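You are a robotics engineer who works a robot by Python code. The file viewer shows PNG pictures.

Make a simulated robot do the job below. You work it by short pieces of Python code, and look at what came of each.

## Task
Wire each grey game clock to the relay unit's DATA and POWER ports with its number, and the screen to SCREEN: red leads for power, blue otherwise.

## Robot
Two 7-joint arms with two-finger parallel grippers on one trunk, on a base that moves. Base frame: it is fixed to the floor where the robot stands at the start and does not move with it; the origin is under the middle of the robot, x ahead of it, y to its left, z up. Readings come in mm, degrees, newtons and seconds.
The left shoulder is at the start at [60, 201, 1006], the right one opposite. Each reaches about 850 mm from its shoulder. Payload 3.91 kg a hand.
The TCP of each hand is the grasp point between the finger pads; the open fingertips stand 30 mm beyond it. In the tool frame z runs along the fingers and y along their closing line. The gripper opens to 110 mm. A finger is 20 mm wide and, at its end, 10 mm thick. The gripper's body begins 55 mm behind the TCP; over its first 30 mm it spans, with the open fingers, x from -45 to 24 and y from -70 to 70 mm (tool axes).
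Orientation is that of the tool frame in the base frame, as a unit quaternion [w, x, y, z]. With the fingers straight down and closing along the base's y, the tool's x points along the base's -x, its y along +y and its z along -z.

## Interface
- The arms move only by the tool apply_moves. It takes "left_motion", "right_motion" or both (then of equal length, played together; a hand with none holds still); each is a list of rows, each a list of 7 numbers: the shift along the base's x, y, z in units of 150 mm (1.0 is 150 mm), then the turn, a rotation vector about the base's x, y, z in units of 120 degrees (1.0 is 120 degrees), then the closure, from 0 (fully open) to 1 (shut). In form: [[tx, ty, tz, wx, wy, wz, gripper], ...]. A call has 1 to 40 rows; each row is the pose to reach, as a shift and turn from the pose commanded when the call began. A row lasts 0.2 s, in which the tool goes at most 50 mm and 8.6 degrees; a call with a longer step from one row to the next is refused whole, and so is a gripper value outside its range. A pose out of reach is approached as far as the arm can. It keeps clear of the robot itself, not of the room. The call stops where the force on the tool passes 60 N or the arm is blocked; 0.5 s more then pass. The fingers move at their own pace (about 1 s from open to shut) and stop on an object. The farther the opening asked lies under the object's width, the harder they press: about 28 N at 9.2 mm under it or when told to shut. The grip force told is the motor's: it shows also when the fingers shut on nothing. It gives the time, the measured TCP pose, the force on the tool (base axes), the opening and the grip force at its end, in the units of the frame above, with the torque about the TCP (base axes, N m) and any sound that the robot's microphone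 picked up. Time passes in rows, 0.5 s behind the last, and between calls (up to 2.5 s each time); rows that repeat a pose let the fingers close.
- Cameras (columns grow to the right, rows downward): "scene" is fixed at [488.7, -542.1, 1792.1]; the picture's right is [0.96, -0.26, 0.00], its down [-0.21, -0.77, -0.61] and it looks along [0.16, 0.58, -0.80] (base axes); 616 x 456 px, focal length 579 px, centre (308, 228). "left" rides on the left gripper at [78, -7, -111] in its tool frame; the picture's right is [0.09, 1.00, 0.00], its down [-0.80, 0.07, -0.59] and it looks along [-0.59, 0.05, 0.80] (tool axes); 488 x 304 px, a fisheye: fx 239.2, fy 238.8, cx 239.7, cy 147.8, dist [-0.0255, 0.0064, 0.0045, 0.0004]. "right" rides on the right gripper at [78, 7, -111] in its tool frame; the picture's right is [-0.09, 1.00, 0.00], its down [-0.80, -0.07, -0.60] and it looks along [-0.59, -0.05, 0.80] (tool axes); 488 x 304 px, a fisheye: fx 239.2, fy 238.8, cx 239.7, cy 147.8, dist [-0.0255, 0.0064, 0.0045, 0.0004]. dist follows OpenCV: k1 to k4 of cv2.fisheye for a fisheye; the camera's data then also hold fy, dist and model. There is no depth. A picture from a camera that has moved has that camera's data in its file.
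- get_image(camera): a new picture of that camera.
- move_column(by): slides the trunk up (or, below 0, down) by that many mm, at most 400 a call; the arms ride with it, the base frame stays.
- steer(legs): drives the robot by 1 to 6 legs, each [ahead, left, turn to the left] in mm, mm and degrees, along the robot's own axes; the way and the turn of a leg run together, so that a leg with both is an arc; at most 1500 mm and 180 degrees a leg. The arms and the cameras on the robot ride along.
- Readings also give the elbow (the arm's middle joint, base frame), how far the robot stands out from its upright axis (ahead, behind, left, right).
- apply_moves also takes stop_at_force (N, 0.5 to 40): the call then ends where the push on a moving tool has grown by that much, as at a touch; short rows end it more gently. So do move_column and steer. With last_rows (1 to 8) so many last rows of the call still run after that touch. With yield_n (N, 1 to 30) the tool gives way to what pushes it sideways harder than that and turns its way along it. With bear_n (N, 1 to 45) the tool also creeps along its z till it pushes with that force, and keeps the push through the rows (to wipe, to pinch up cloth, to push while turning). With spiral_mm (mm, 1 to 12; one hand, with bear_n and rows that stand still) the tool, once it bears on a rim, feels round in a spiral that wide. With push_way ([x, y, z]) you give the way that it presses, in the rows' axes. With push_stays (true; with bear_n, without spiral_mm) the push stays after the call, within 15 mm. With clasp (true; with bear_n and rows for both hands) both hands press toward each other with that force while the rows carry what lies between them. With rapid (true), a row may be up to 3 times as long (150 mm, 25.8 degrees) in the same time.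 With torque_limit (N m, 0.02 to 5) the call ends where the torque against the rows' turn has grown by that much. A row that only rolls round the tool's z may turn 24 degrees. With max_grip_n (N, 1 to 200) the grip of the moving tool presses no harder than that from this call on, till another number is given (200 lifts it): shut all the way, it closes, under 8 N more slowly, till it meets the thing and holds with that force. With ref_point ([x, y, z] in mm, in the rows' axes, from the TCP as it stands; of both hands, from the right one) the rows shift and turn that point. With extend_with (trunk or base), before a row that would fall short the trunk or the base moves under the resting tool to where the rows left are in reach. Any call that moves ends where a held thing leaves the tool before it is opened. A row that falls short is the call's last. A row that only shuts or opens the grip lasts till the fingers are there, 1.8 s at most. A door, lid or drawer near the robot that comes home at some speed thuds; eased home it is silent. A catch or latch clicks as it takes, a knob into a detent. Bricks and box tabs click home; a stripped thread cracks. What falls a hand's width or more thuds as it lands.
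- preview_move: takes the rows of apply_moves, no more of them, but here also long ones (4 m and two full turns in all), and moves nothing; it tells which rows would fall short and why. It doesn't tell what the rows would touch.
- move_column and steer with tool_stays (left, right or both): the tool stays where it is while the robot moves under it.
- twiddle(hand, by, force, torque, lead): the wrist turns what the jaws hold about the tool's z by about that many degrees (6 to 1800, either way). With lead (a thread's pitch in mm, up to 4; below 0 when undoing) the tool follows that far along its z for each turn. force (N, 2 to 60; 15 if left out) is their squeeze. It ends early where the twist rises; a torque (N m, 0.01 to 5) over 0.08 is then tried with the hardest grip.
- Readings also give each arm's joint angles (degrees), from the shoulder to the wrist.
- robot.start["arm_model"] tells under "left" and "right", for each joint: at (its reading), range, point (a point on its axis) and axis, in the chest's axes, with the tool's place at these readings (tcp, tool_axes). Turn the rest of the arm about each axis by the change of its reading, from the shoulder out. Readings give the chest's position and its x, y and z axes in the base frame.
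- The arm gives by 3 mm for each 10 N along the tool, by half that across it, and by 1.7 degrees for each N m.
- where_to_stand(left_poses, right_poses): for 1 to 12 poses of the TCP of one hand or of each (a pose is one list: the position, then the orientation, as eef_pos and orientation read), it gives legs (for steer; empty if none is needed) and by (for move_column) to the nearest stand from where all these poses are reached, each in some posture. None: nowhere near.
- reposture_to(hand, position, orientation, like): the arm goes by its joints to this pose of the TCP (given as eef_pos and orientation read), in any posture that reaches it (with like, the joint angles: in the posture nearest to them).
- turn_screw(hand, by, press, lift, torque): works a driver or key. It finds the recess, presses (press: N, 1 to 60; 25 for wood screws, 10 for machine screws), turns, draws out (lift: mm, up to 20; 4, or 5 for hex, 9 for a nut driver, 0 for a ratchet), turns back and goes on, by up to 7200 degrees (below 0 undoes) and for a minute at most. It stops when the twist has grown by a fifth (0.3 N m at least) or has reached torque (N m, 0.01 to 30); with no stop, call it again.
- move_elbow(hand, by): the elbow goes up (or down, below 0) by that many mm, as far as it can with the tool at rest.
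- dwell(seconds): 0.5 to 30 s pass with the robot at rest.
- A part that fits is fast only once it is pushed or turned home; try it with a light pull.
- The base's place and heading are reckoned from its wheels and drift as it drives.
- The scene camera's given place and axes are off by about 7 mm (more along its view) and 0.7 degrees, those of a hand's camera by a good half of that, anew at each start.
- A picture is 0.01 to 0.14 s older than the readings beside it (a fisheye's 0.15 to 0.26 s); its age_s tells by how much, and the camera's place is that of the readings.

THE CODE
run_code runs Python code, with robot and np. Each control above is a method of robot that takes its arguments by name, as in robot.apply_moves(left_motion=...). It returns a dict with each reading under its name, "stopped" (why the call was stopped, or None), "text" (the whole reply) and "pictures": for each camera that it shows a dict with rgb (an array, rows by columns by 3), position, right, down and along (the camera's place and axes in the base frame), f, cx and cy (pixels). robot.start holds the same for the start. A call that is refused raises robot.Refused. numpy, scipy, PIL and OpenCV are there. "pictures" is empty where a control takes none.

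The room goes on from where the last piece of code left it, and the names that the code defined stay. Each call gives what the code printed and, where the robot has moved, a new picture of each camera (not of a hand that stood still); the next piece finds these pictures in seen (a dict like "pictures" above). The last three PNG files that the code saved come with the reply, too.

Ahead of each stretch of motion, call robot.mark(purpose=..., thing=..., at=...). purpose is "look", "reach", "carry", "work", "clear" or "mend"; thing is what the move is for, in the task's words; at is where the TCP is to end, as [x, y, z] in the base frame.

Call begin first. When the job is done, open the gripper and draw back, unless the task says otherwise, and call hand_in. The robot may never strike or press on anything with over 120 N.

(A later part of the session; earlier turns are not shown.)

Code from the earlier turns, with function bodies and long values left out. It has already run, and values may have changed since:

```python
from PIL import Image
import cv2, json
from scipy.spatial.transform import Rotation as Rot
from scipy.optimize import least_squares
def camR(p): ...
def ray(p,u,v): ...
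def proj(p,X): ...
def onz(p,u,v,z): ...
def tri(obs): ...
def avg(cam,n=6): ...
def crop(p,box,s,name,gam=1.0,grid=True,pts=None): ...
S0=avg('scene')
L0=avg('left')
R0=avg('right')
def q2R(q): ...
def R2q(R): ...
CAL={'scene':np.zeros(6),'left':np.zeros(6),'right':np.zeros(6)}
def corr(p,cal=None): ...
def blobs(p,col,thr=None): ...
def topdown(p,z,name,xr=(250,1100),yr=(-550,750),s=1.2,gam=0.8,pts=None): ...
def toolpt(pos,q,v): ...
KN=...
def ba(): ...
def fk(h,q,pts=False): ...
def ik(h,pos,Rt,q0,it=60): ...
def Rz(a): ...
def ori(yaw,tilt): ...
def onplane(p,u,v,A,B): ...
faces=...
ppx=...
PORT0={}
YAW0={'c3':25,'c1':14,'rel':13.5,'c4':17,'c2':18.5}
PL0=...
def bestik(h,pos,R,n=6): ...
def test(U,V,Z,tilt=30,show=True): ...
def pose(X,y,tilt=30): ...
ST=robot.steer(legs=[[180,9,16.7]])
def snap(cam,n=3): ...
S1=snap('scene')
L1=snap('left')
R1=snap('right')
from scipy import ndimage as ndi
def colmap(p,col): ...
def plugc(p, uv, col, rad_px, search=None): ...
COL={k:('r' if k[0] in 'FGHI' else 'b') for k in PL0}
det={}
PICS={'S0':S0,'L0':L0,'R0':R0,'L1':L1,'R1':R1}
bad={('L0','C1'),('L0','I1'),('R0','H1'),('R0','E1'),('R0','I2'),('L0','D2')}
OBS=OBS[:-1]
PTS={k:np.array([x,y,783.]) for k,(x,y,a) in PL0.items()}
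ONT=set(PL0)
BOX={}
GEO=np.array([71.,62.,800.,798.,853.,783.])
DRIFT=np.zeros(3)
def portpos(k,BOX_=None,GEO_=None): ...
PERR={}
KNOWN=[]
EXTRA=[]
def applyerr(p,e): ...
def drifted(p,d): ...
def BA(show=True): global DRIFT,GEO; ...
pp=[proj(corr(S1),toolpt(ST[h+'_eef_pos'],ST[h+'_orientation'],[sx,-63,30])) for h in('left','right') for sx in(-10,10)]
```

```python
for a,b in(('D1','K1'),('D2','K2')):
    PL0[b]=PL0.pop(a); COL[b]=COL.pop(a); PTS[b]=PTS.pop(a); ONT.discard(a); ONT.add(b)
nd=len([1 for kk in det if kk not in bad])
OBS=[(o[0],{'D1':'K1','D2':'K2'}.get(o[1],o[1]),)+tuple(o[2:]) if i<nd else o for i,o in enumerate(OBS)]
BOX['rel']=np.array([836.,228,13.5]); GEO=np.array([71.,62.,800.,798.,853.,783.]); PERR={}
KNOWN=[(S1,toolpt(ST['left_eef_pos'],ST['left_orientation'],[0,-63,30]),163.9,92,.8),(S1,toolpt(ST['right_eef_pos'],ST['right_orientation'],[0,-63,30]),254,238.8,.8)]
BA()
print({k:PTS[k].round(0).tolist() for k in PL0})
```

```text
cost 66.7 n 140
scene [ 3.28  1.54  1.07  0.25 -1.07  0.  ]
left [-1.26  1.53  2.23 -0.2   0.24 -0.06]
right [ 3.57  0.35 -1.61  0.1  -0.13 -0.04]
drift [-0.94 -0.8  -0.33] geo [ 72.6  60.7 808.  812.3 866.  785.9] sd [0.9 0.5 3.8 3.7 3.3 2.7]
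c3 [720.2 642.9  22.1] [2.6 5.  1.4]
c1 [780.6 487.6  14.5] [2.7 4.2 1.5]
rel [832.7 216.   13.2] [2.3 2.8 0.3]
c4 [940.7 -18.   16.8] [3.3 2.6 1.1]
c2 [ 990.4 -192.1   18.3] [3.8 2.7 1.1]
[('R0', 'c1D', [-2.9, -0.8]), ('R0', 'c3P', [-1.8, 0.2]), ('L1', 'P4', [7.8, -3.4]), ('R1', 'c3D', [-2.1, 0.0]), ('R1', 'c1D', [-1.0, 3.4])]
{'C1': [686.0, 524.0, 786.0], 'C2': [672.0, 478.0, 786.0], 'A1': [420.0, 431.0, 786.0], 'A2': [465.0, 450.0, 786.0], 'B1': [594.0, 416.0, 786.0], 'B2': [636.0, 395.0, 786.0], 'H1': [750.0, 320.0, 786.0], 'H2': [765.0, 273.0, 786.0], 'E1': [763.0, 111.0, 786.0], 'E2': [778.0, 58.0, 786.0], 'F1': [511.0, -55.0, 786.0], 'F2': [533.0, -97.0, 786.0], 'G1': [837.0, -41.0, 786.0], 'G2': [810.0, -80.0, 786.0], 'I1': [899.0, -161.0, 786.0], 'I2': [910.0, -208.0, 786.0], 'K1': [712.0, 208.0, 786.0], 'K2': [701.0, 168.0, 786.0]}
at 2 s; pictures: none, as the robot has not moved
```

```python
OBS=[o for o in OBS if (o[0],o[1]) not in {('L1','P4'),('R1','c1D'),('R0','c1D')}]
from scipy.interpolate import PchipInterpolator
LAST=ST
GRIP={'left':0.0,'right':0.0}
CMD={}
def meas(h,st=None):
    st=st or LAST; return np.array(st[h+'_eef_pos'],float),q2R(st[h+'_orientation'])
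def cur(h):
    p,R=meas(h)
    if h in CMD:
        pc,Rc=CMD[h]
        if np.linalg.norm(pc-p)<3 and np.degrees(Rot.from_matrix(Rc@R.T).magnitude())<1.5: return pc,Rc
    return p,R
def yt(R):
    yaw=np.degrees(np.arctan2(-R[0,1],R[1,1])); z=Rz(-yaw)@R[:,2]
    return yaw,np.degrees(np.arctan2(z[0],-z[2]))
def tip(h,st=None):
    p,R=meas(h,st); return p+30*R[:,2]
def clos(w): return float(np.clip(1-w/110,0,1))
YAWN={'left':16.4,'right':16.4}
def plan(h,wps,v=38,w=7.5,ease=True,n=None):
    # wps: (tip xyz, yaw, tilt, closure or None); smooth path through them
    p0,R0_=cur(h); y0,t0=yt(R0_); y0+=360*round((YAWN[h]-y0)/360)
    Rerr=Rot.from_matrix(ori(y0,t0).T@R0_).as_rotvec()
    K=[np.r_[p0+30*R0_[:,2],y0,t0,GRIP[h]]]
    for X,y,t,g in wps: K.append(np.r_[X,y,t,K[-1][5] if g is None else g])
    K=np.array(K); d=np.maximum(np.maximum(np.linalg.norm(np.diff(K[:,:3],axis=0),axis=1)/v,np.linalg.norm(np.diff(K[:,3:5],axis=0),axis=1)/w),1e-3)
    s=np.r_[0,np.cumsum(d)]; f=PchipInterpolator(s,K) if len(K)>2 else (lambda x: K[0]+np.outer(x/s[-1],K[1]-K[0]))
    ss=np.linspace(0,s[-1],400); F=f(ss)
    dd=np.maximum(np.linalg.norm(np.diff(F[:,:3],axis=0),axis=1)/v,np.linalg.norm(np.diff(F[:,3:5],axis=0),axis=1)/w)+1e-9
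    L=np.r_[0,np.cumsum(dd)]
    N=n or max(1,int(np.ceil(L[-1]+(1.2 if ease else 0))))
    wt=np.ones(N)
    if ease and N>=3: wt[0]=.55; wt[-1]=.35; 
    if ease and N>=6: wt[-2]=.75; 
    while n is None and L[-1]/wt.sum()>1.08: wt=np.insert(wt,len(wt)//2,1.)
    a=np.cumsum(wt)/wt.sum(); Q=f(np.interp(a*L[-1],L,ss)); out=[]
    for ai,q in zip(a,Q):
        R=ori(q[3],q[4])@Rot.from_rotvec(Rerr*(1-ai)).as_matrix()
        out.append((q[:3]-30*R[:,2],R,float(np.clip(q[5],0,1)),q[3]))
    return out
def rows_of(h,path):
    p0,R0_=cur(h); rows=[]; prev=np.zeros(3)
    for p,R,g,y in path:
        rv=Rot.from_matrix(R@R0_.T).as_rotvec(); n=np.linalg.norm(rv)
        if n>1e-6:
            alt=rv*(1-2*np.pi/n)
            if np.linalg.norm(alt-prev)<np.linalg.norm(rv-prev): rv=alt
        prev=rv
        rows.append([*((p-p0)/150),*(np.degrees(rv)/120),g])
    return [[float(x) for x in r] for r in rows]
def brief(h,st=None):
    st=st or LAST; p,R=meas(h,st); y,t=yt(R)
    print(h,'t',st['time'],'tip',(p+30*R[:,2]).round(1),'yaw %.1f tilt %.1f roll %.1f'%(y,t,np.degrees(np.arcsin(R[2,1]))),'F',st[h+'_wrist_force'],'w',st[h+'_gripper_width'],'gf',st[h+'_gripper_force'],'q',np.round(st[h+'_joint angles']).astype(int).tolist(),'chest z',st['chest position'][2],'| stop:',st['stopped'])
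    ex=[l for l in st['text'].split('\n') if not l.startswith(('time','left_','right_','trunk travel','robot x','stands out','chest'))]
    if ex: print('   ',ex)
def run(paths,quiet=False,**kw):
    global LAST
    n=max(len(p) for p in paths.values())
    paths={h:p+[p[-1]]*(n-len(p)) for h,p in paths.items()}
    for i in range(0,n,40):
        seg={h:p[i:i+40] for h,p in paths.items()}
        LAST=robot.apply_moves(**{h+'_motion':rows_of(h,p) for h,p in seg.items()},**kw)
        for h,p in seg.items():
            GRIP[h]=p[-1][2]
            if LAST['stopped'] or any(k in kw for k in('bear_n','yield_n')):
                CMD.pop(h,None); y=yt(meas(h)[1])[0]; YAWN[h]=y+360*round((p[-1][3]-y)/360)
            else: CMD[h]=p[-1][:2]; YAWN[h]=p[-1][3]
        if LAST['stopped']: break
    if not quiet:
        for h in paths: brief(h)
    return LAST
def prev(paths):
    r=robot.preview_move(**{h+'_motion':rows_of(h,p[:40]) for h,p in paths.items()}); print(r['text']); return r
def fwd(y): return np.array([np.cos(np.radians(y)),np.sin(np.radians(y)),0])
def lft(y): return fwd(y+90)
UP=np.array([0,0,1.])
X=PTS['H1']
pa=plan('left',[(X-fwd(15)*110+UP*180,15,30,clos(60))])
pb=plan('left',[(X-fwd(15)*110+UP*180,15,30,clos(60)),(X-fwd(15)*25+UP*55,15,30,clos(42)),(X,15,30,None)])
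print(len(pa),len(pb)); r=prev({'left':pb}); print(r.keys())
```

```text
8 14
every row is in reach
dict_keys(['stopped', 'text', 'every row is in reach', 'pictures'])
at 2 s; pictures: scene
```

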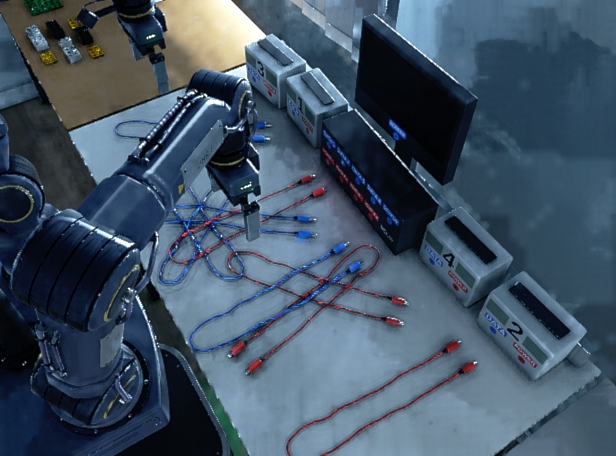

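```python
X=PTS['H1']
robot.mark(purpose='reach',thing='red lead for clock 1, first plug',at=list(map(float,X-30*ori(15,30)[:,2])))
run({'left':plan('left',[(X-fwd(15)*100+UP*160,15,30,clos(90))])})
L2=snap('left');PICS['L2']=L2
def show(p,name='h.png',box=(0,0,488,200),s=3,gam=.85,extra=[]):
    pc=corr(p); pts=[portpos(k) for k in ppx]+list(PTS.values())+list(extra)
    pts=[x for x in pts if (x-pc['position'])@pc['along']>20]
    crop(p,box,s,name,gam,pts=proj(pc,pts))
show(L2)
```

```text
left t 4.3 tip [655.8 293.9 944.6] yaw 14.7 tilt 30.0 roll -0.0 F [0.1, 0.1, -0.2] w 90.0 gf 0.1 q [-19, 24, 1, 106, -50, 36, 51] chest z 1006.3 | stop: None
    ["left joints allow a turn about the tool's z of: [230.0, -210.0]"]
at 4 s; pictures: scene, left, h.png
```

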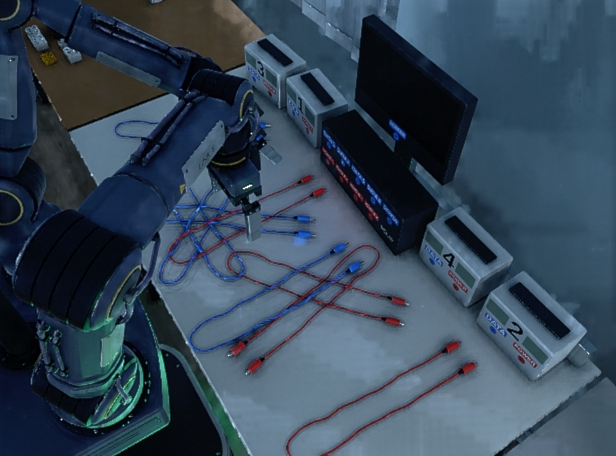

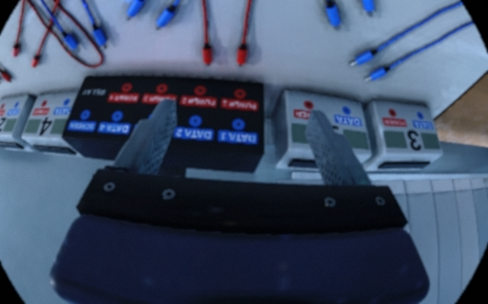

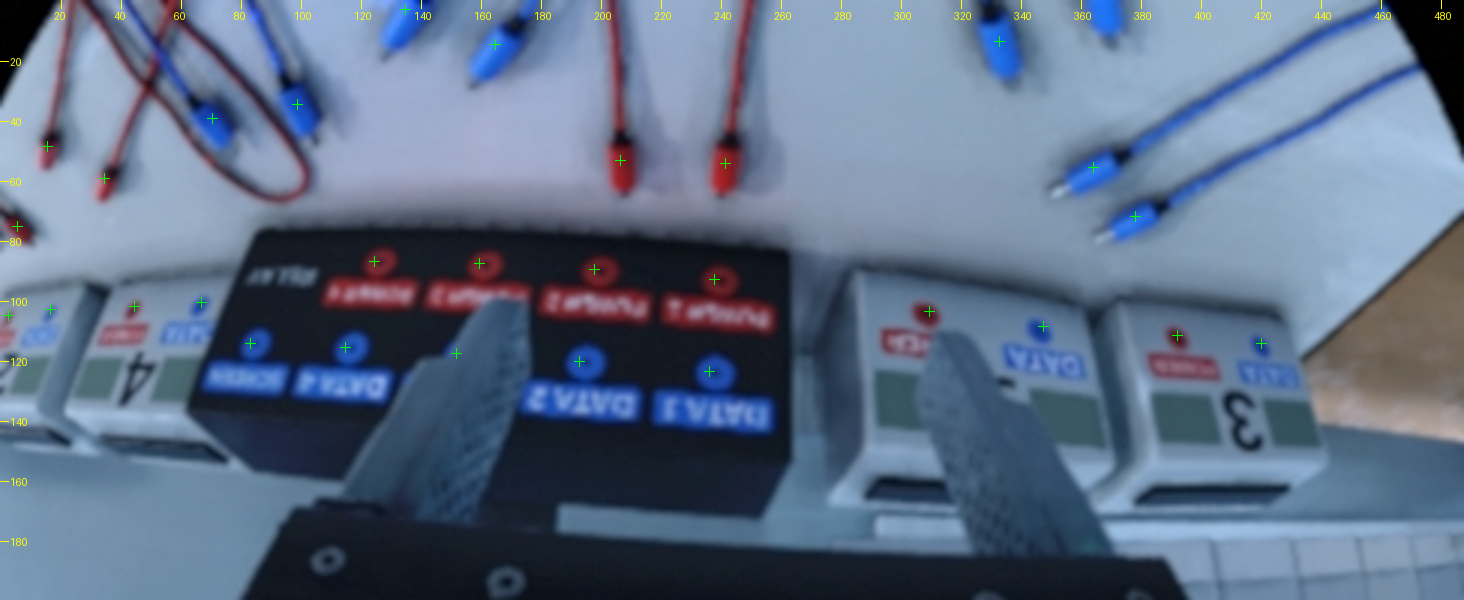

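```python
def facepatch(p,c,yaw,w,h,s):
    a=np.arange(-w*s,w*s+1)/s; b=np.arange(-h*s,h*s+1)/s
    A,B=np.meshgrid(a,b); P=c-A[...,None]*lft(yaw)-B[...,None]*UP
    uv=proj(p,P.reshape(-1,3)).astype(np.float32)
    return cv2.remap(p['rgb'],uv[:,0].reshape(A.shape),uv[:,1].reshape(A.shape),cv2.INTER_CUBIC)
def pyaw(k): return BOX[ppx[k][0]][2] if k in ppx else SCR[3]
def ppos(k): return portpos(k) if k in ppx else SCR[:3].copy()
def ringfind(p,k,srch=6,R=8.5):
    pc=corr(p); c=ppos(k); y=pyaw(k); s=3; W=srch+13
    im=facepatch(pc,c,y,W,W,s).astype(np.float32)
    m=(im[...,0]-(im[...,1]+im[...,2])/2) if 'P' in k else (im[...,2]-(im[...,0]+im[...,1])/2)
    a=np.arange(-12*s,12*s+1)/s; A,B=np.meshgrid(a,a); r=np.hypot(A,B)
    T=(np.clip((R-r)/2+.5,0,1)-0.5*np.clip((3.5-r)/2+.5,0,1)).astype(np.float32)
    mask=((r<12)&(B>-10.5)).astype(np.float32)
    res=cv2.matchTemplate(m,T,cv2.TM_CCOEFF_NORMED,mask=mask); res=np.nan_to_num(res,nan=0,posinf=0,neginf=0)
    j,i=np.unravel_index(res.argmax(),res.shape); sc=res[j,i]
    def sub(a,b,c): return 0.5*(a-c)/(a-2*b+c) if a-2*b+c<0 else 0
    di=sub(*res[j,i-1:i+2]) if 0<i<res.shape[1]-1 else 0; dj=sub(*res[j-1:j+2,i]) if 0<j<res.shape[0]-1 else 0
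    dx=(i+di)/s-(W-12); dy=(j+dj)/s-(W-12)
    X=c-dx*lft(y)-dy*UP
    return proj(pc,X),float(sc),(round(-dx,1),round(-dy,1)),im.astype(np.uint8),(i+di+12*s,j+dj+12*s)
def rings(n,keys,add=True,thr=.8,name='rings.png',sig=.4):
    p=PICS[n]; tiles=[]
    for k in keys:
        uv,sc,d,im,c=ringfind(p,k); ok=sc>thr
        print(k,uv.round(1),'score %.2f'%sc,'left,up',d,'' if ok else 'REJ')
        if add and ok:
            OBS[:]=[o for o in OBS if (o[0],o[1])!=(n,k)]; OBS.append((n,k,uv[0],uv[1],sig))
        im=np.ascontiguousarray(((im/255.)**.7*255).astype(np.uint8)); cv2.circle(im,(int(round(c[0])),int(round(c[1]))),26,(0,255,0),1); tiles.append(im)
    if name: Image.fromarray(np.hstack(tiles)).save(name)
im=facepatch(corr(L2),np.r_[BOX['rel'][:2],840],BOX['rel'][2],165,65,3); Image.fromarray(((im/255.)**.7*255).astype(np.uint8)).save('f.png')
rings('L2',['P1','P2','P3','P4','D1','D2','D4','SC','c1P','c1D','c3P','c3D','c4P','c4D'])
```

```text
P1 [239.6  93.3] score 0.84 left,up (np.float64(2.8), np.float64(1.2)) 
P2 [199.6  90.2] score 0.86 left,up (np.float64(3.0), np.float64(1.2)) 
P3 [161.4  88.2] score 0.85 left,up (np.float64(3.4), np.float64(1.2)) 
P4 [126.3  87.2] score 0.83 left,up (np.float64(3.7), np.float64(1.2)) 
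D1 [238.1 124. ] score 0.90 left,up (np.float64(3.0), np.float64(0.9)) 
D2 [194.9 120.5] score 0.90 left,up (np.float64(3.2), np.float64(0.8)) 
D4 [116.7 115.8] score 0.88 left,up (np.float64(3.7), np.float64(0.8)) 
SC [ 84.8 114.5] score 0.86 left,up (np.float64(4.0), np.float64(0.9)) 
c1P [308.2 104.5] score 0.86 left,up (np.float64(-2.2), np.float64(2.9)) 
c1D [346.  110.3] score 0.83 left,up (np.float64(-3.8), np.float64(4.2)) 
c3P [392.  112.5] score 0.78 left,up (np.float64(-1.3), np.float64(2.9)) REJ
c3D [419.8 115.5] score 0.78 left,up (np.float64(-2.3), np.float64(3.5)) REJ
c4P [ 43.7 103.2] score 0.68 left,up (np.float64(0.8), np.float64(4.2)) REJ
c4D [ 65.9 102. ] score 0.75 left,up (np.float64(-0.2), np.float64(4.2)) REJ
at 4 s; pictures: f.png, rings.png
```

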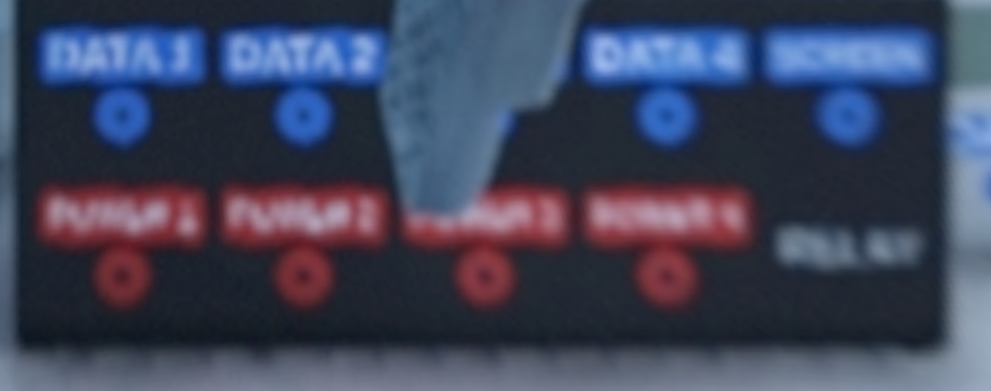

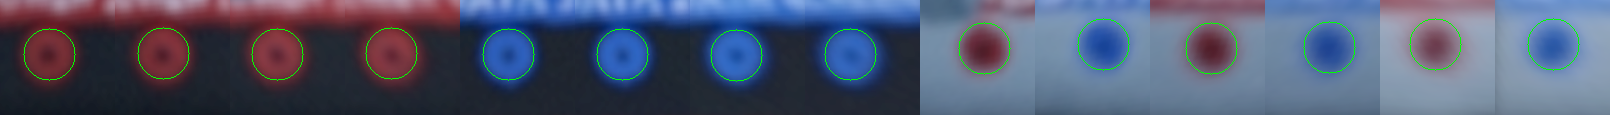

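```python
import io,contextlib
def quiet(f,*a,**k):
    with contextlib.redirect_stdout(io.StringIO()): return f(*a,**k)
quiet(rings,'L2',['c3P','c3D','c4P','c4D'],thr=.6,name=None,sig=.5)
def addplugs(n,keys,sig=.6):
    p=PICS[n]; pc=corr(p)
    for k in keys:
        uv=proj(pc,PTS[k]); c=plugc(p,uv,COL[k],7.5*p['f']/np.linalg.norm(PTS[k]-p['position']))
        if c is not None:
            OBS[:]=[o for o in OBS if (o[0],o[1])!=(n,k)]; OBS.append((n,k,c[0],c[1],sig)); print(k,c.round(1),(c-uv).round(1))
addplugs('L2',['H1','H2','C1','C2','K1','B2','E1','E2','G1','G2'])
BA()
rings('S0',list(ppx),add=False)
```

```text
H1 [241.3  55.7] [0.1 1.8]
H2 [206.9  55.2] [0.5 2.1]
C1 [378.2  72.8] [0.3 1.3]
C2 [364.5  56.9] [0.7 1.6]
K1 [165.3  16.9] [0.6 2.7]
B2 [333.3  14.7] [0.7 1.4]
E1 [99.4 35.8] [0.8 1.6]
E2 [70.8 40.7] [0.5 1.7]
G1 [34.8 61.6] [0.3 2.5]
G2 [15.7 50.3] [0.5 1.9]
cost 39.6 n 182
scene [ 4.83  1.29  1.69  0.24 -0.99  0.02]
left [-2.87  0.86 -0.06 -0.11  0.22 -0.05]
right [ 2.54  0.73 -3.06  0.16 -0.19  0.01]
drift [-0.08 -0.77 -0.32] geo [ 71.9  60.9 812.5 812.  865.9 788.4] sd [0.7 0.3 2.2 2.1 2.  2.1]
c3 [718.6 638.1  21.8] [1.8 3.2 1.1]
c1 [779.5 482.4  13.2] [1.7 2.6 0.9]
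rel [832.7 216.8  13.1] [1.5 1.9 0.2]
c4 [938.6 -19.8  16.9] [2.1 1.9 0.9]
c2 [ 988.3 -192.8   18.4] [2.6 2.1 1.1]
[('R0', 'c1P', [-1.9, -0.7]), ('R0', 'c3P', [-2.0, 0.6]), ('R1', 'c3D', [-2.4, 0.3])]
c3D [253.6  78.2] score 0.68 left,up (np.float64(-1.6), np.float64(1.4)) REJ
c3P [269.4  92.8] score 0.66 left,up (np.float64(-1.1), np.float64(0.6)) REJ
c1D [293.  112.2] score 0.60 left,up (np.float64(-0.8), np.float64(1.5)) REJ
c1P [306.9 130.4] score 0.57 left,up (np.float64(0.2), np.float64(-0.8)) REJ
D1 [328.5 144.4] score 0.69 left,up (np.float64(-0.3), np.float64(1.8)) REJ
D2 [342.6 161.8] score 0.66 left,up (np.float64(-0.6), np.float64(2.1)) REJ
D3 [357.2 180.3] score 0.67 left,up (np.float64(-0.1), np.float64(1.3)) REJ
D4 [372.6 199.7] score 0.72 left,up (np.float64(0.3), np.float64(0.7)) REJ
SC [389.  220.1] score 0.72 left,up (np.float64(0.2), np.float64(0.8)) REJ
P1 [327.3 161.2] score 0.41 left,up (np.float64(0.2), np.float64(0.9)) REJ
P2 [341.6 177.8] score 0.60 left,up (np.float64(-2.3), np.float64(5.9)) REJ
P3 [355.3 196.5] score 0.62 left,up (np.float64(-0.4), np.float64(2.1)) REJ
P4 [370.3 215.7] score 0.60 left,up (np.float64(-0.7), np.float64(2.2)) REJ
c4D [431.5 260.6] score 0.79 left,up (np.float64(0.3), np.float64(0.7)) REJ
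c4P [455.3 286.4] score 0.81 left,up (np.float64(-0.0), np.float64(0.6)) 
c2D [492.4 329.2] score 0.81 left,up (np.float64(-0.2), np.float64(0.7)) 
c2P [520.9 359.1] score 0.84 left,up (np.float64(-0.3), np.float64(0.1))
at 4 s; pictures: rings.png
```

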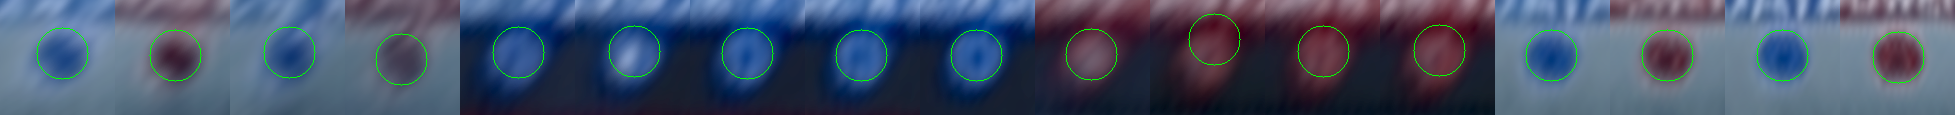

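```python
Sc=corr(S0)
a=onz(Sc,298.6,181.7,788);b=onz(Sc,313.3,175.5,788); print(a,b,np.degrees(np.arctan2(*(b-a)[1::-1])))
X=PTS['H1']; print(X)
run({'left':plan('left',[(X-fwd(15)*18+UP*38,15,30,clos(44))])})
L3=snap('left');PICS['L3']=L3
show(L3)
o=topdown(corr(L3),GEO[5],'t.png',xr=(690,810),yr=(240,370),s=6,pts=[PTS['H1'],PTS['H2']])
```

```text
[729.90726433 313.41878655 788.        ] [767.9739586  322.97099551 788.        ] 14.086571989184955
[749.8089464  318.14984105 788.37859394]
left t 5.9 tip [734.2 314.5 824.8] yaw 14.8 tilt 29.7 roll 0.1 F [-0.1, 0.5, 0.2] w 44.3 gf 0.0 q [-16, 47, -6, 94, -56, 22, 55] chest z 1006.3 | stop: None
    ["left joints allow a turn about the tool's z of: [240.0, -210.0]"]
at 6 s; pictures: scene, left, h.png, t.png
```

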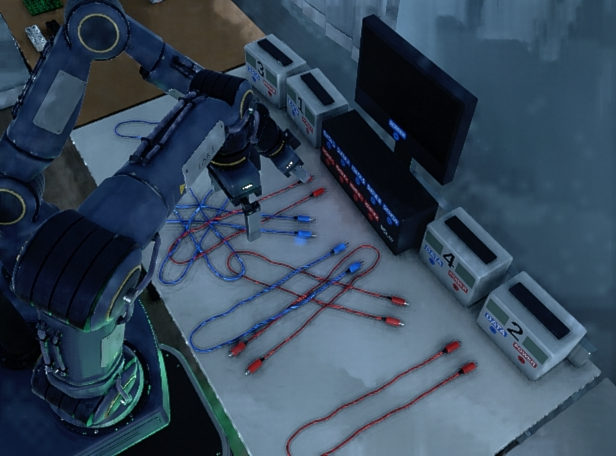

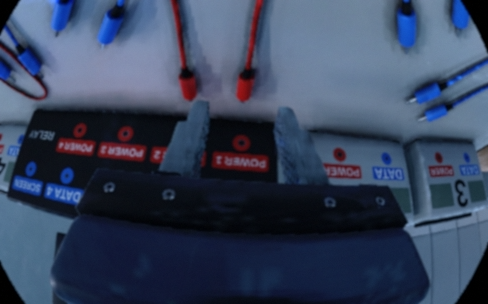

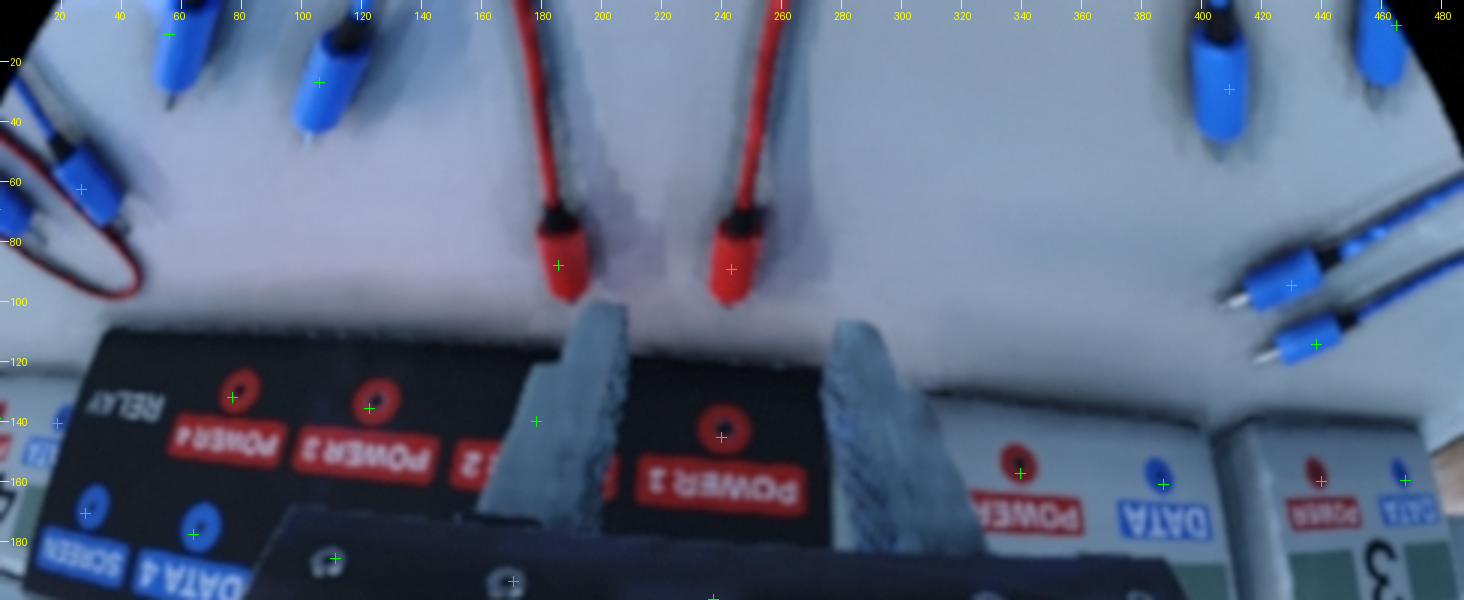

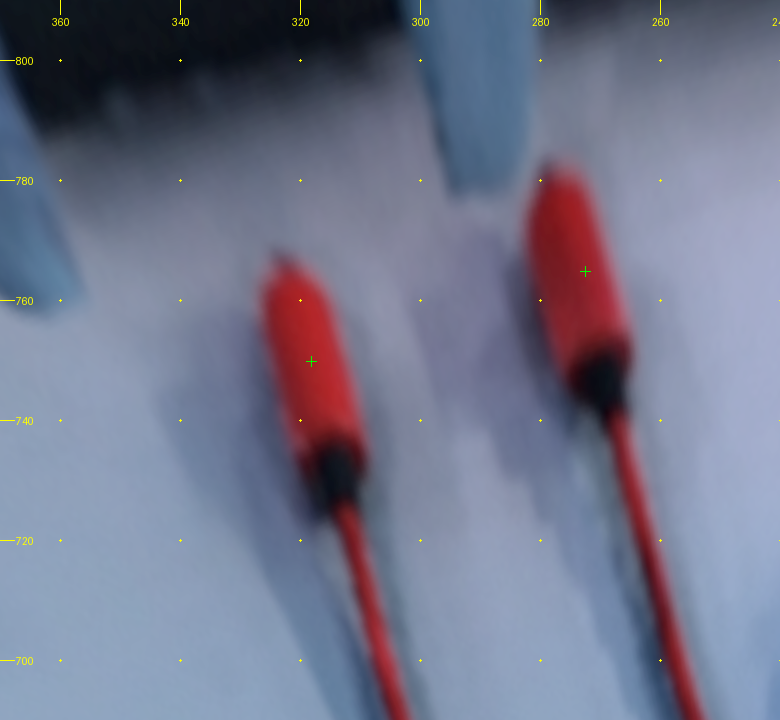

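```python
rings('L3',['P1','P3','P4','D4','SC','c1P','c1D','c3P','c3D'],thr=.7)
addplugs('L3',['H1','H2','C1','C2','K1','B2','E1'],sig=1.2)
BA()
print(PTS['H1'],PTS['H2'])
pc=corr(L3); p,R=meas('left'); w=LAST['left_gripper_width']/2
pp=proj(pc,[p+R@[x,y,z] for x in(-10,10) for y in(-w,w) for z in (30,10)])
crop(L3,(160,60,330,190),7,'h.png',.7,pts=pp)
```

```text
P1 [241.  142.5] score 0.93 left,up (np.float64(0.8), np.float64(-3.0)) 
P3 [125.  133.3] score 0.93 left,up (np.float64(1.9), np.float64(-2.8)) 
P4 [ 79.4 130. ] score 0.93 left,up (np.float64(2.4), np.float64(-2.6)) 
D4 [ 66.4 175.4] score 0.95 left,up (np.float64(2.5), np.float64(-3.0)) 
SC [ 30.3 168.6] score 0.93 left,up (np.float64(3.1), np.float64(-2.8)) 
c1P [339.2 154.2] score 0.95 left,up (np.float64(-0.2), np.float64(-3.8)) 
c1D [386.1 158.4] score 0.92 left,up (np.float64(-1.1), np.float64(-3.6)) 
c3P [438.4 157.3] score 0.86 left,up (np.float64(-1.9), np.float64(-3.9)) 
c3D [466.3 157.5] score 0.81 left,up (np.float64(-2.9), np.float64(-3.8)) 
H1 [243.8  88.7] [ 0.5 -0.6]
H2 [188.3  87.6] [ 2.7 -0.3]
C1 [436.3 111.9] [-2.  -2.4]
C2 [428.1  92.5] [-1.8 -2.2]
K1 [109.3  28.8] [3.4 1.6]
B2 [406.4  29. ] [-2.8 -0.3]
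E1 [29.6 60.6] [ 3.  -2.1]
cost 53.4 n 214
scene [ 5.86  1.64 -3.37  0.25 -0.97  0.07]
left [-1.03  0.3  -0.05 -0.1   0.06 -0.06]
right [ 3.13 -0.02 -2.31  0.15 -0.24  0.07]
drift [-1.16 -2.21 -0.27] geo [ 72.7  61.4 807.5 807.6 862.2 784.3] sd [0.6 0.3 1.9 1.8 1.7 1.8]
c3 [719.8 645.5  21.8] [1.7 2.8 0.8]
c1 [781.5 488.   13.2] [1.7 2.3 0.7]
rel [835.  219.5  13.2] [1.5 1.7 0.2]
c4 [942.4 -18.7  17. ] [2.  1.8 0.9]
c2 [ 992.7 -192.9   18.4] [2.5 2.  1.1]
[('R0', 'c1P', [-1.9, -0.8]), ('R0', 'c3P', [-1.9, 0.4]), ('R1', 'c3D', [-2.3, 0.2]), ('L3', 'K1', [-0.1, -2.1])]
[751.37282987 321.3676146  784.3307164 ] [766.45188083 275.62306707 784.3307164 ]
at 6 s; pictures: rings.png, h.png
```

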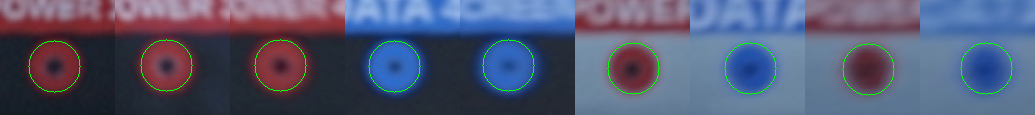

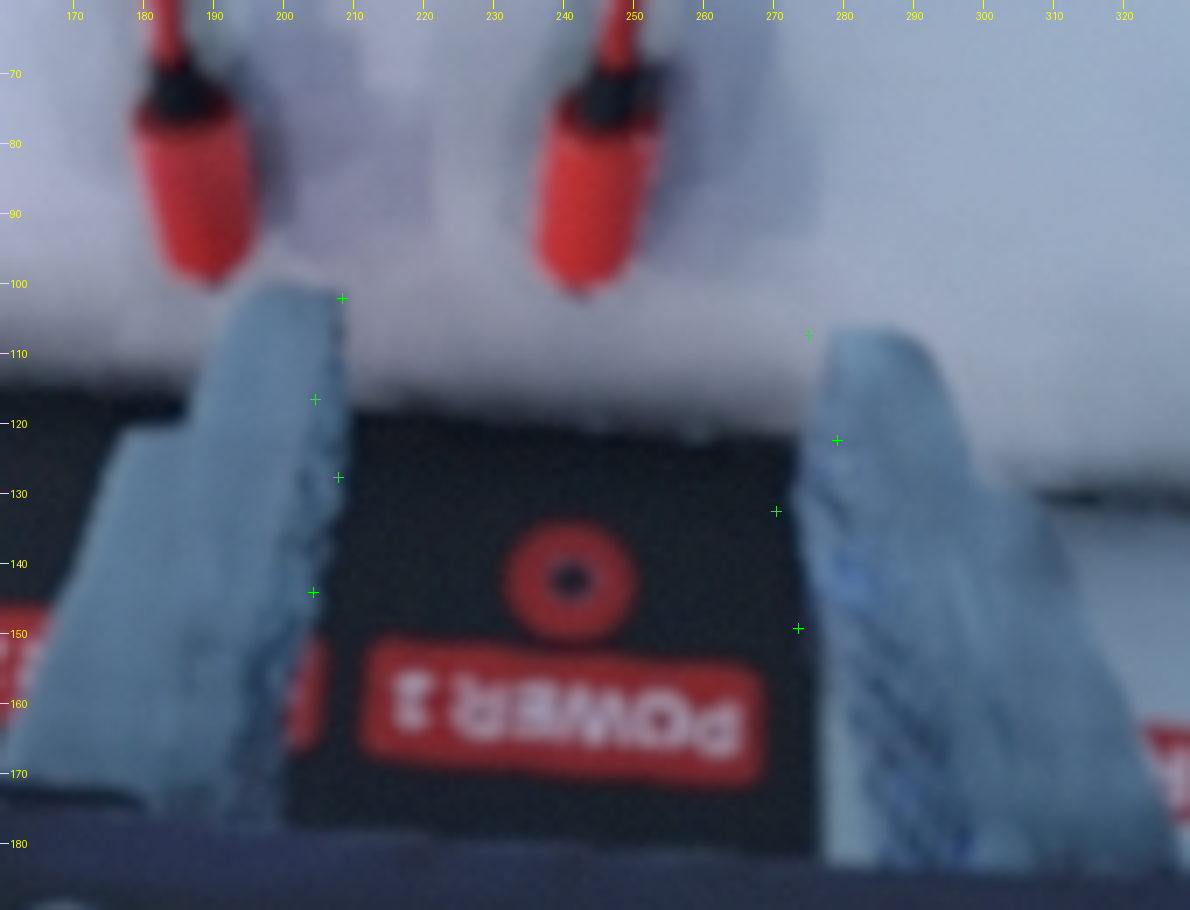

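```python
KNOWN.append((L3,p+R@[10,0,30],243.2,103.8,.6))
quiet(BA); print(CAL['left'].round(2),GEO.round(1),PTS['H1'].round(1))
X=PTS['H1'].copy(); G=X-fwd(15)*1
run({'left':plan('left',[(G+UP*9-fwd(15)*2,15,30,clos(34))],v=16)})
run({'left':plan('left',[(G-UP*6,15,30,None)],v=2,ease=False)},stop_at_force=2.5)
```

```text
[-1.75  0.79 -0.13 -0.11  0.07 -0.08] [ 72.6  61.4 808.2 808.3 862.8 785. ] [751.5 320.7 785. ]
left t 7.0 tip [750.8 319.5 792.4] yaw 14.9 tilt 29.8 roll -0.0 F [-0.8, -0.3, 0.8] w 34.2 gf 0.1 q [-15, 52, -8, 90, -57, 19, 56] chest z 1006.0 | stop: None
    ["left joints allow a turn about the tool's z of: [240.0, -210.0]"]
left t 8.8 tip [751.7 319.9 784. ] yaw 14.9 tilt 29.8 roll -0.0 F [0.1, -0.3, 0.1] w 34.2 gf 0.0 q [-15, 53, -9, 90, -58, 18, 57] chest z 1006.0 | stop: stopped in row 6 (left hand): the force on the tool changed by as much as was asked; the commanded pose now lies on the row's line, as far along as the tool got
    ["left joints allow a turn about the tool's z of: [240.0, -220.0]", "stopped in row 6 (left hand): the force on the tool changed by as much as was asked; the commanded pose now lies on the row's line, as far along as the tool got"]
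at 9 s; pictures: scene, left
```

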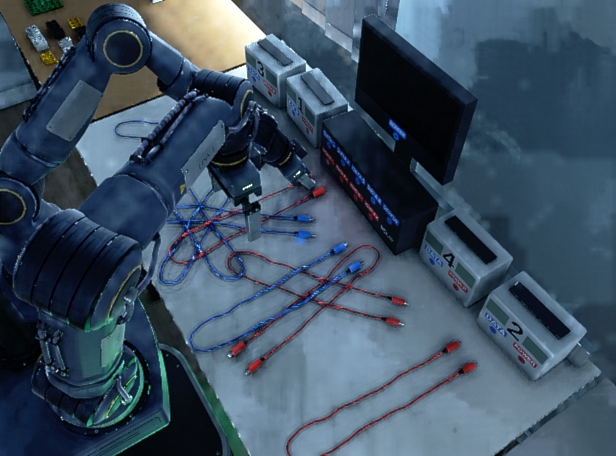

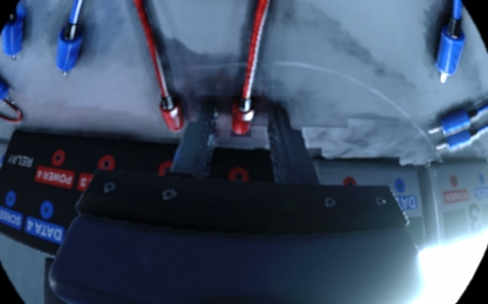

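```python
L4=snap('left');PICS['L4']=L4
def hold(h,g,n=2,**kw):
    p,R=cur(h); return run({h:[(p,R,g,YAWN[h])]*n},**kw)
hold('left',1.0,1)
L5=snap('left');PICS['L5']=L5
a=Image.new('RGB',(1440,720))
crop(L4,(185,70,305,190),6,'a.png',.7);crop(L5,(185,70,305,190),6,'b.png',.7)
a.paste(Image.open('a.png'),(0,0));a.paste(Image.open('b.png'),(720,0));a.save('h.png')
import os; os.remove('a.png'); os.remove('b.png')
```

```text
left t 9.7 tip [751.6 320.4 784.4] yaw 14.9 tilt 29.8 roll -0.0 F [-0.3, 1.1, -0.1] w 11.7 gf 28.0 q [-15, 53, -8, 90, -58, 18, 57] chest z 1006.0 | stop: None
    ["left joints allow a turn about the tool's z of: [240.0, -220.0]"]
at 10 s; pictures: scene, left, h.png
```

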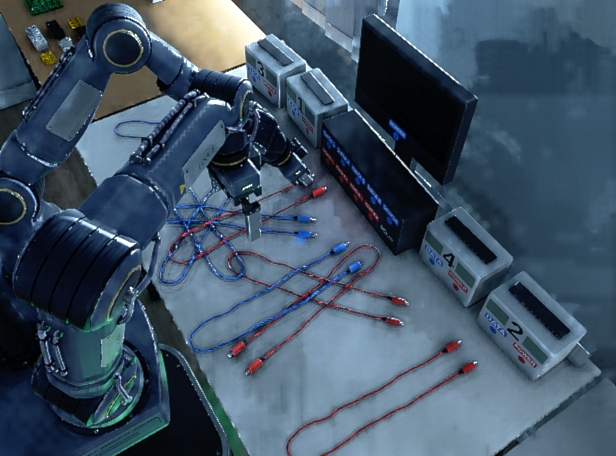

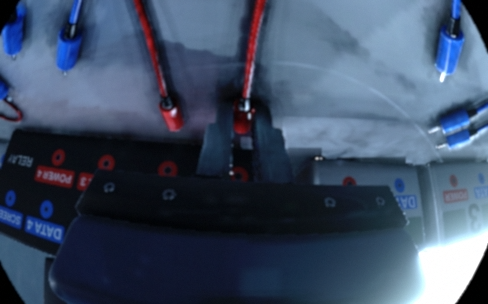

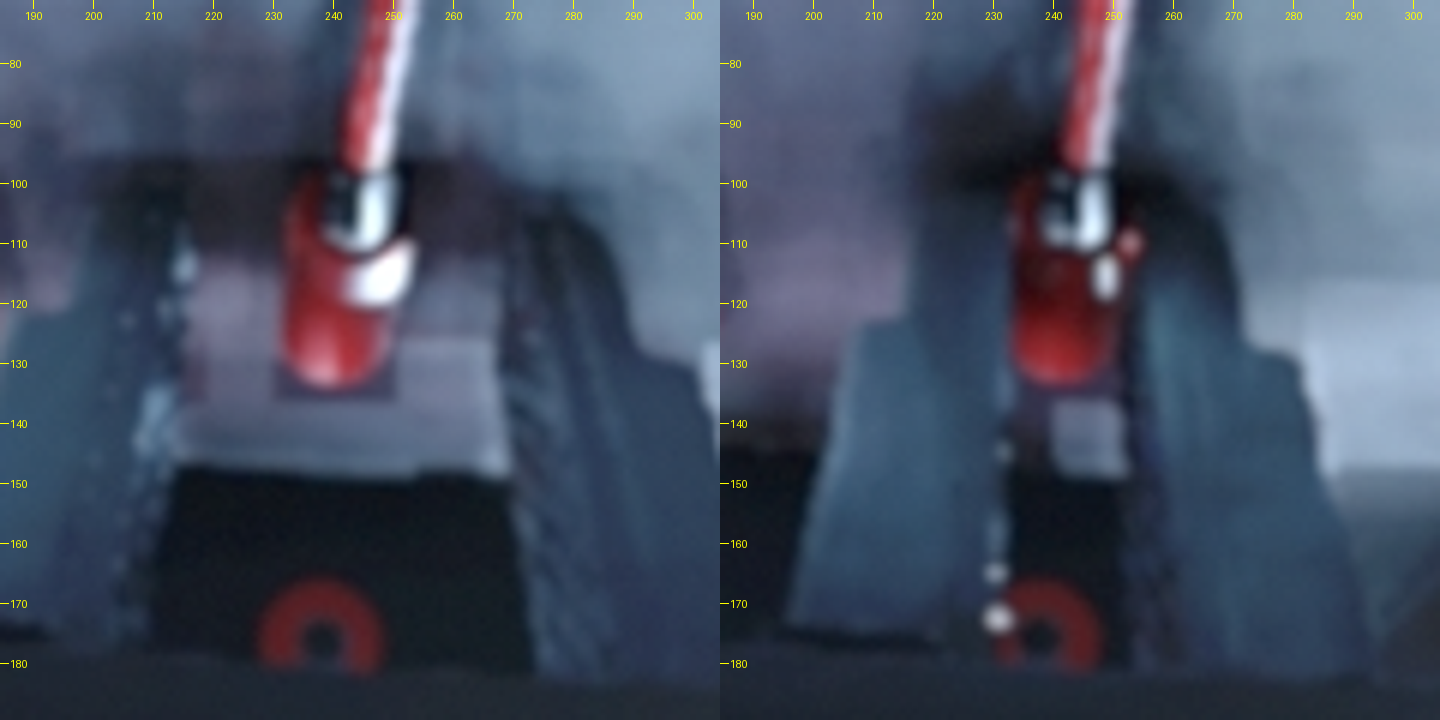

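```python
pc=corr(L5); T=tip('left')
a=onz(pc,240.7,133.5,784.9+6.5); b=onz(pc,244,98.5,778.8)
print('front',(a-T)@fwd(15),(a-T)@lft(15),'rear',(b-T)@fwd(15),(b-T)@lft(15))
print('width',np.linalg.norm(onz(corr(L4),231.5,119,785)-onz(corr(L4),251.5,120.5,785)))
OBS.append(('L4','P1',238.2,176.2,.5))
EXTRA.append(lambda cal,G,B,P:(G[5]-785.0)/0.6)
quiet(BA); print(GEO.round(1),BOX['c1'].round(1))
k='c1P'; Pp=ppos(k); y=pyaw(k); print(Pp,y)
robot.mark(purpose='carry',thing='red lead to clock 1 POWER',at=list(map(float,Pp-fwd(y)*14-30*ori(y,30)[:,2])))
run({'left':plan('left',[(T+UP*28-fwd(15)*6+lft(15)*15,15,30,None),(Pp-fwd(y)*52+UP*8-lft(y)*25,y,30,None),(Pp-fwd(y)*44,y,30,None)],v=25)})
L6=snap('left');PICS['L6']=L6
crop(L6,(170,70,320,190),6,'h.png',.7,pts=proj(corr(L6),Pp))
```

```text
front 13.05290087684823 0.9345787298893756 rear -12.390239568122482 0.6434880125947159
width 13.917599207251945
[ 72.6  61.3 808.4 808.5 863.  785.1] [781.9 487.   13.1]
[790.17272074 451.61460311 808.37904656] 13.13563429900796
left t 12.2 tip [745.6 442.7 809.8] yaw 13.4 tilt 30.0 roll -0.1 F [0.2, 0.3, 0.3] w 11.7 gf 28.8 q [8, 48, 6, 84, -49, 24, 28] chest z 1006.0 | stop: None
    ["left joints allow a turn about the tool's z of: [210.0, -230.0]"]
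at 13 s; pictures: scene, left, h.png
```

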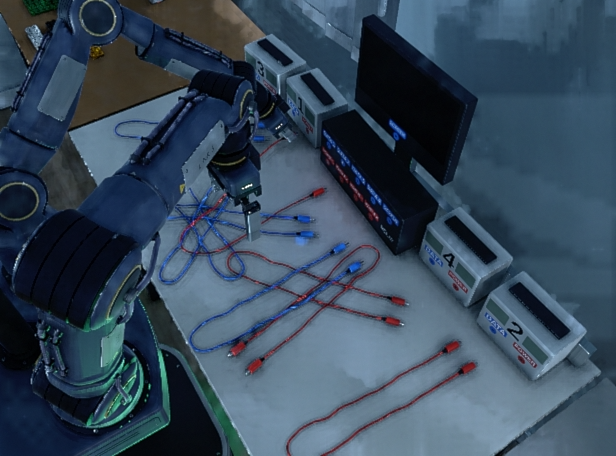

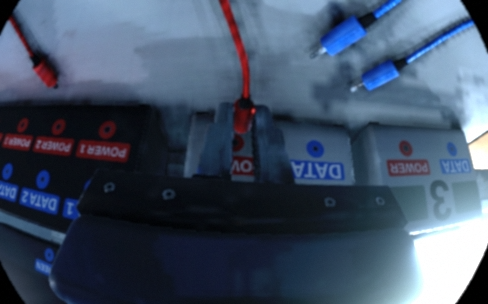

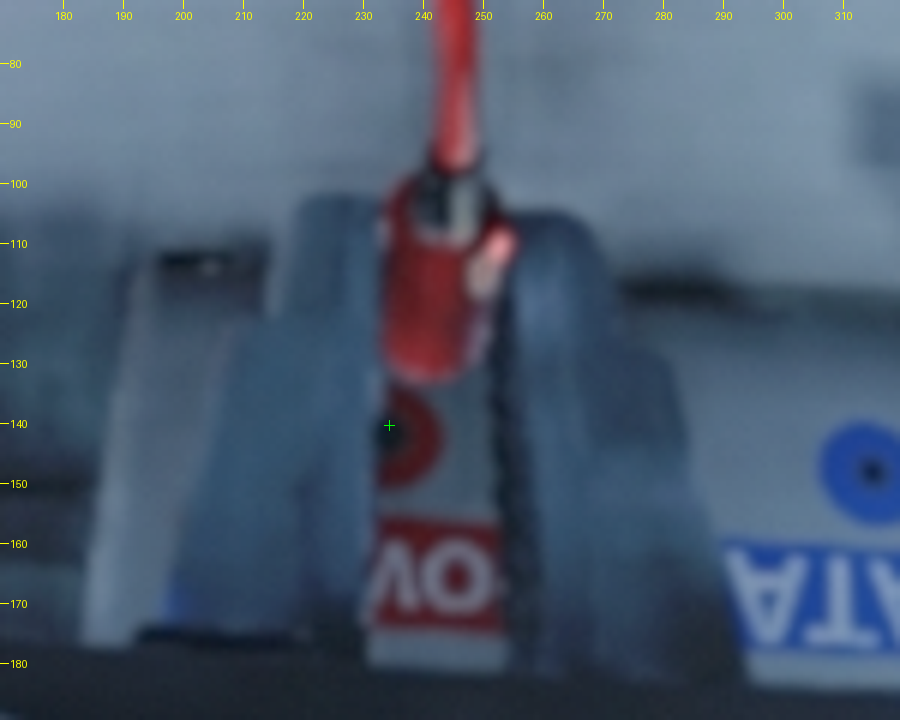

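```python
rings('L6',['P1','P2','P3','D2','D3','c1D','c3P','c3D'],thr=.75,name=None)
OBS.append(('L6','c1P',234.7,141.6,.5))
BA()
def offs(h,k,n):
    pc=applyerr(corr(PICS[n]),PERR.get(n,np.zeros(6))); Pp=ppos(k); y=pyaw(k); T=tip(h)
    print('port-tip fwd,left,up',np.round([(Pp-T)@fwd(y),(Pp-T)@lft(y),(Pp-T)[2]],1),'yaw',round(y,1))
offs('left','c1P','L6')
pc=corr(L6); T=tip('left'); y=yt(meas('left')[1])[0]
print(proj(pc,[T+fwd(y)*d+UP*z for d,z in[(-12.5,-6),(0,.5),(13,7),(27,.5),(45,.5)]]).round(1))
print(PERR['L6'].round(2),PERR['L3'].round(2), CMD['left'][0]-meas('left')[0])
```

```text
P1 [106.7 129.3] score 0.92 left,up (np.float64(0.3), np.float64(2.1)) 
P2 [ 57.9 126.6] score 0.93 left,up (np.float64(0.6), np.float64(2.3)) 
P3 [ 22.2 124.9] score 0.91 left,up (np.float64(1.2), np.float64(2.7)) 
D2 [ 42.2 179.1] score 0.96 left,up (np.float64(0.7), np.float64(2.0)) 
D3 [  6.8 171.1] score 0.93 left,up (np.float64(1.1), np.float64(2.1)) 
c1D [314.9 148.6] score 0.95 left,up (np.float64(-0.7), np.float64(1.6)) 
c3P [405.4 148. ] score 0.96 left,up (np.float64(-0.6), np.float64(1.3)) 
c3D [451.5 148.9] score 0.94 left,up (np.float64(-0.4), np.float64(1.2)) 
cost 59.2 n 237
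scene [ 3.8   1.92 -3.22  0.22 -1.1   0.05]
left [-1.63  0.29  0.21  0.02  0.13 -0.12]
right [ 2.96  0.26 -2.35  0.2  -0.2   0.  ]
drift [-1.06 -1.56 -0.29] geo [ 72.5  61.3 808.6 809.  863.4 785.2] sd [0.5 0.2 0.8 0.6 0.6 0.5]
c3 [721.1 644.6  21.9] [1.2 1.5 0.6]
c1 [782.6 487.1  12.8] [1.2 0.9 0.6]
rel [835.4 218.7  13.1] [1.  0.7 0.2]
c4 [942.5 -19.4  16.9] [1.5 1.2 1. ]
c2 [ 992.6 -193.4   18.4] [1.9 1.4 1.1]
[('R0', 'c1P', [-1.8, -0.8]), ('R0', 'c3P', [-1.9, 0.5]), ('R1', 'c3D', [-2.3, 0.2]), ('L3', 'K1', [-0.1, -2.1])]
port-tip fwd,left,up [45.9 -1.2 -1.2] yaw 12.8
[[242.5  96.1]
 [240.6 114.6]
 [238.7 131.9]
 [237.8 132.8]
 [236.4 142.5]]
[ 0.07 -0.73  0.04 -0.06 -0.   -0.09] [-0.37  0.82 -1.11  0.13  0.05  0.  ] [ 1.71646658 -1.09356072 -1.44019133]
at 13 s; pictures: none, as the robot has not moved
```

```python
T=tip('left'); y=yt(meas('left')[1])[0]
KNOWN.append((L6,T+fwd(y)*13+UP*7,240.7,133,np.array([.25,3])))
KNOWN.append((L6,T-fwd(y)*12.5-UP*6,244,98,np.array([.3,3])))
quiet(BA); print(CAL['left'].round(2),GEO.round(1),PERR['L6'].round(2)); offs('left','c1P','L6')
k='c1P'; Pp=ppos(k); y=pyaw(k)
robot.mark(purpose='work',thing='red lead into clock 1 POWER',at=list(map(float,Pp-fwd(y)*14-30*ori(y,30)[:,2])))
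run({'left':plan('left',[(Pp-fwd(y)*32-UP*.5-lft(y)*.5,y,30,None)],v=6)})
offs('left','c1P','L6')
L7=snap('left');PICS['L7']=L7
crop(L7,(170,70,320,190),6,'h.png',.7,pts=proj(corr(L7),Pp))
```

```text
[-2.64  0.23  0.13  0.02  0.15 -0.14] [ 72.4  61.3 808.7 809.1 863.5 785.3] [ 0.05 -0.71  0.04 -0.06 -0.   -0.08]
port-tip fwd,left,up [45.8 -2.3 -1.1] yaw 12.8
left t 13.6 tip [758.9 443.2 809.7] yaw 13.0 tilt 29.9 roll -0.3 F [-1.0, -0.4, -0.6] w 11.7 gf 27.9 q [8, 50, 7, 80, -48, 25, 26] chest z 1006.0 | stop: None
    ["left joints allow a turn about the tool's z of: [210.0, -220.0]"]
port-tip fwd,left,up [32.7  0.1 -1. ] yaw 12.8
at 14 s; pictures: scene, left, h.png
```

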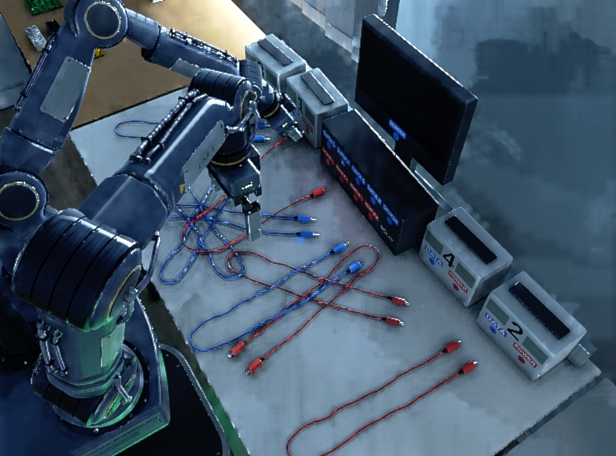

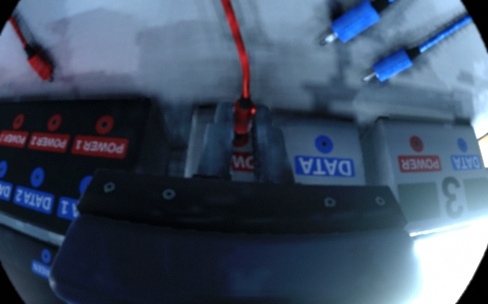

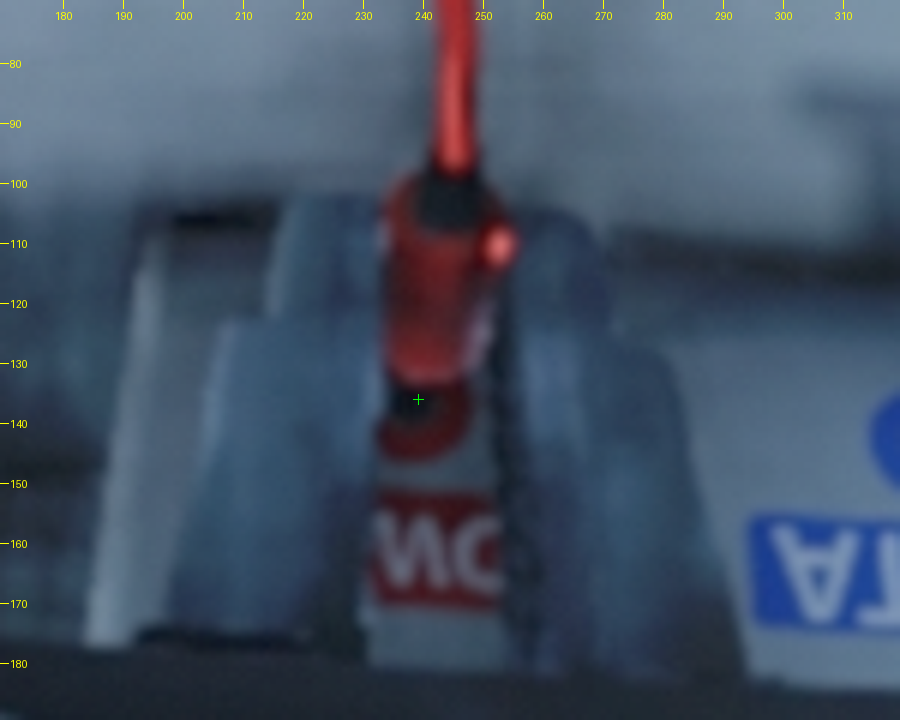

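```python
T0=tip('left')
hold('left',1.0,3,bear_n=15,spiral_mm=4,push_way=[float(x) for x in fwd(y)])
offs('left','c1P','L6'); print(LAST['left_wrist_torque'])
L8=snap('left')
S2=snap('scene')
crop(L8,(170,70,320,190),5,'h.png',.7,pts=proj(corr(L8),Pp))
crop(S2,(260,95,340,165),8,'s.png',.7)
```

```text
left t 19.6 tip [788.1 447.1 810.3] yaw 12.8 tilt 25.0 roll -0.7 F [-2.7, -0.5, 0.8] w 11.7 gf 27.5 q [10, 56, 13, 67, -43, 38, 17] chest z 1006.0 | stop: stopped in row 3 (left hand): it sank and bears again, or is held from two sides; the commanded pose is now the measured one
    ["left joints allow a turn about the tool's z of: [200.0, -210.0]", 'the left tool went since the first touch: [17.0, 2.3, 2.2]', 'heard: snap', 'stopped in row 3 (left hand): it sank and bears again, or is held from two sides; the commanded pose is now the measured one']
port-tip fwd,left,up [ 3.5  2.8 -1.6] yaw 12.8
[-0.01, -0.01, 0.09]
at 20 s; pictures: scene, left, h.png, s.png
```

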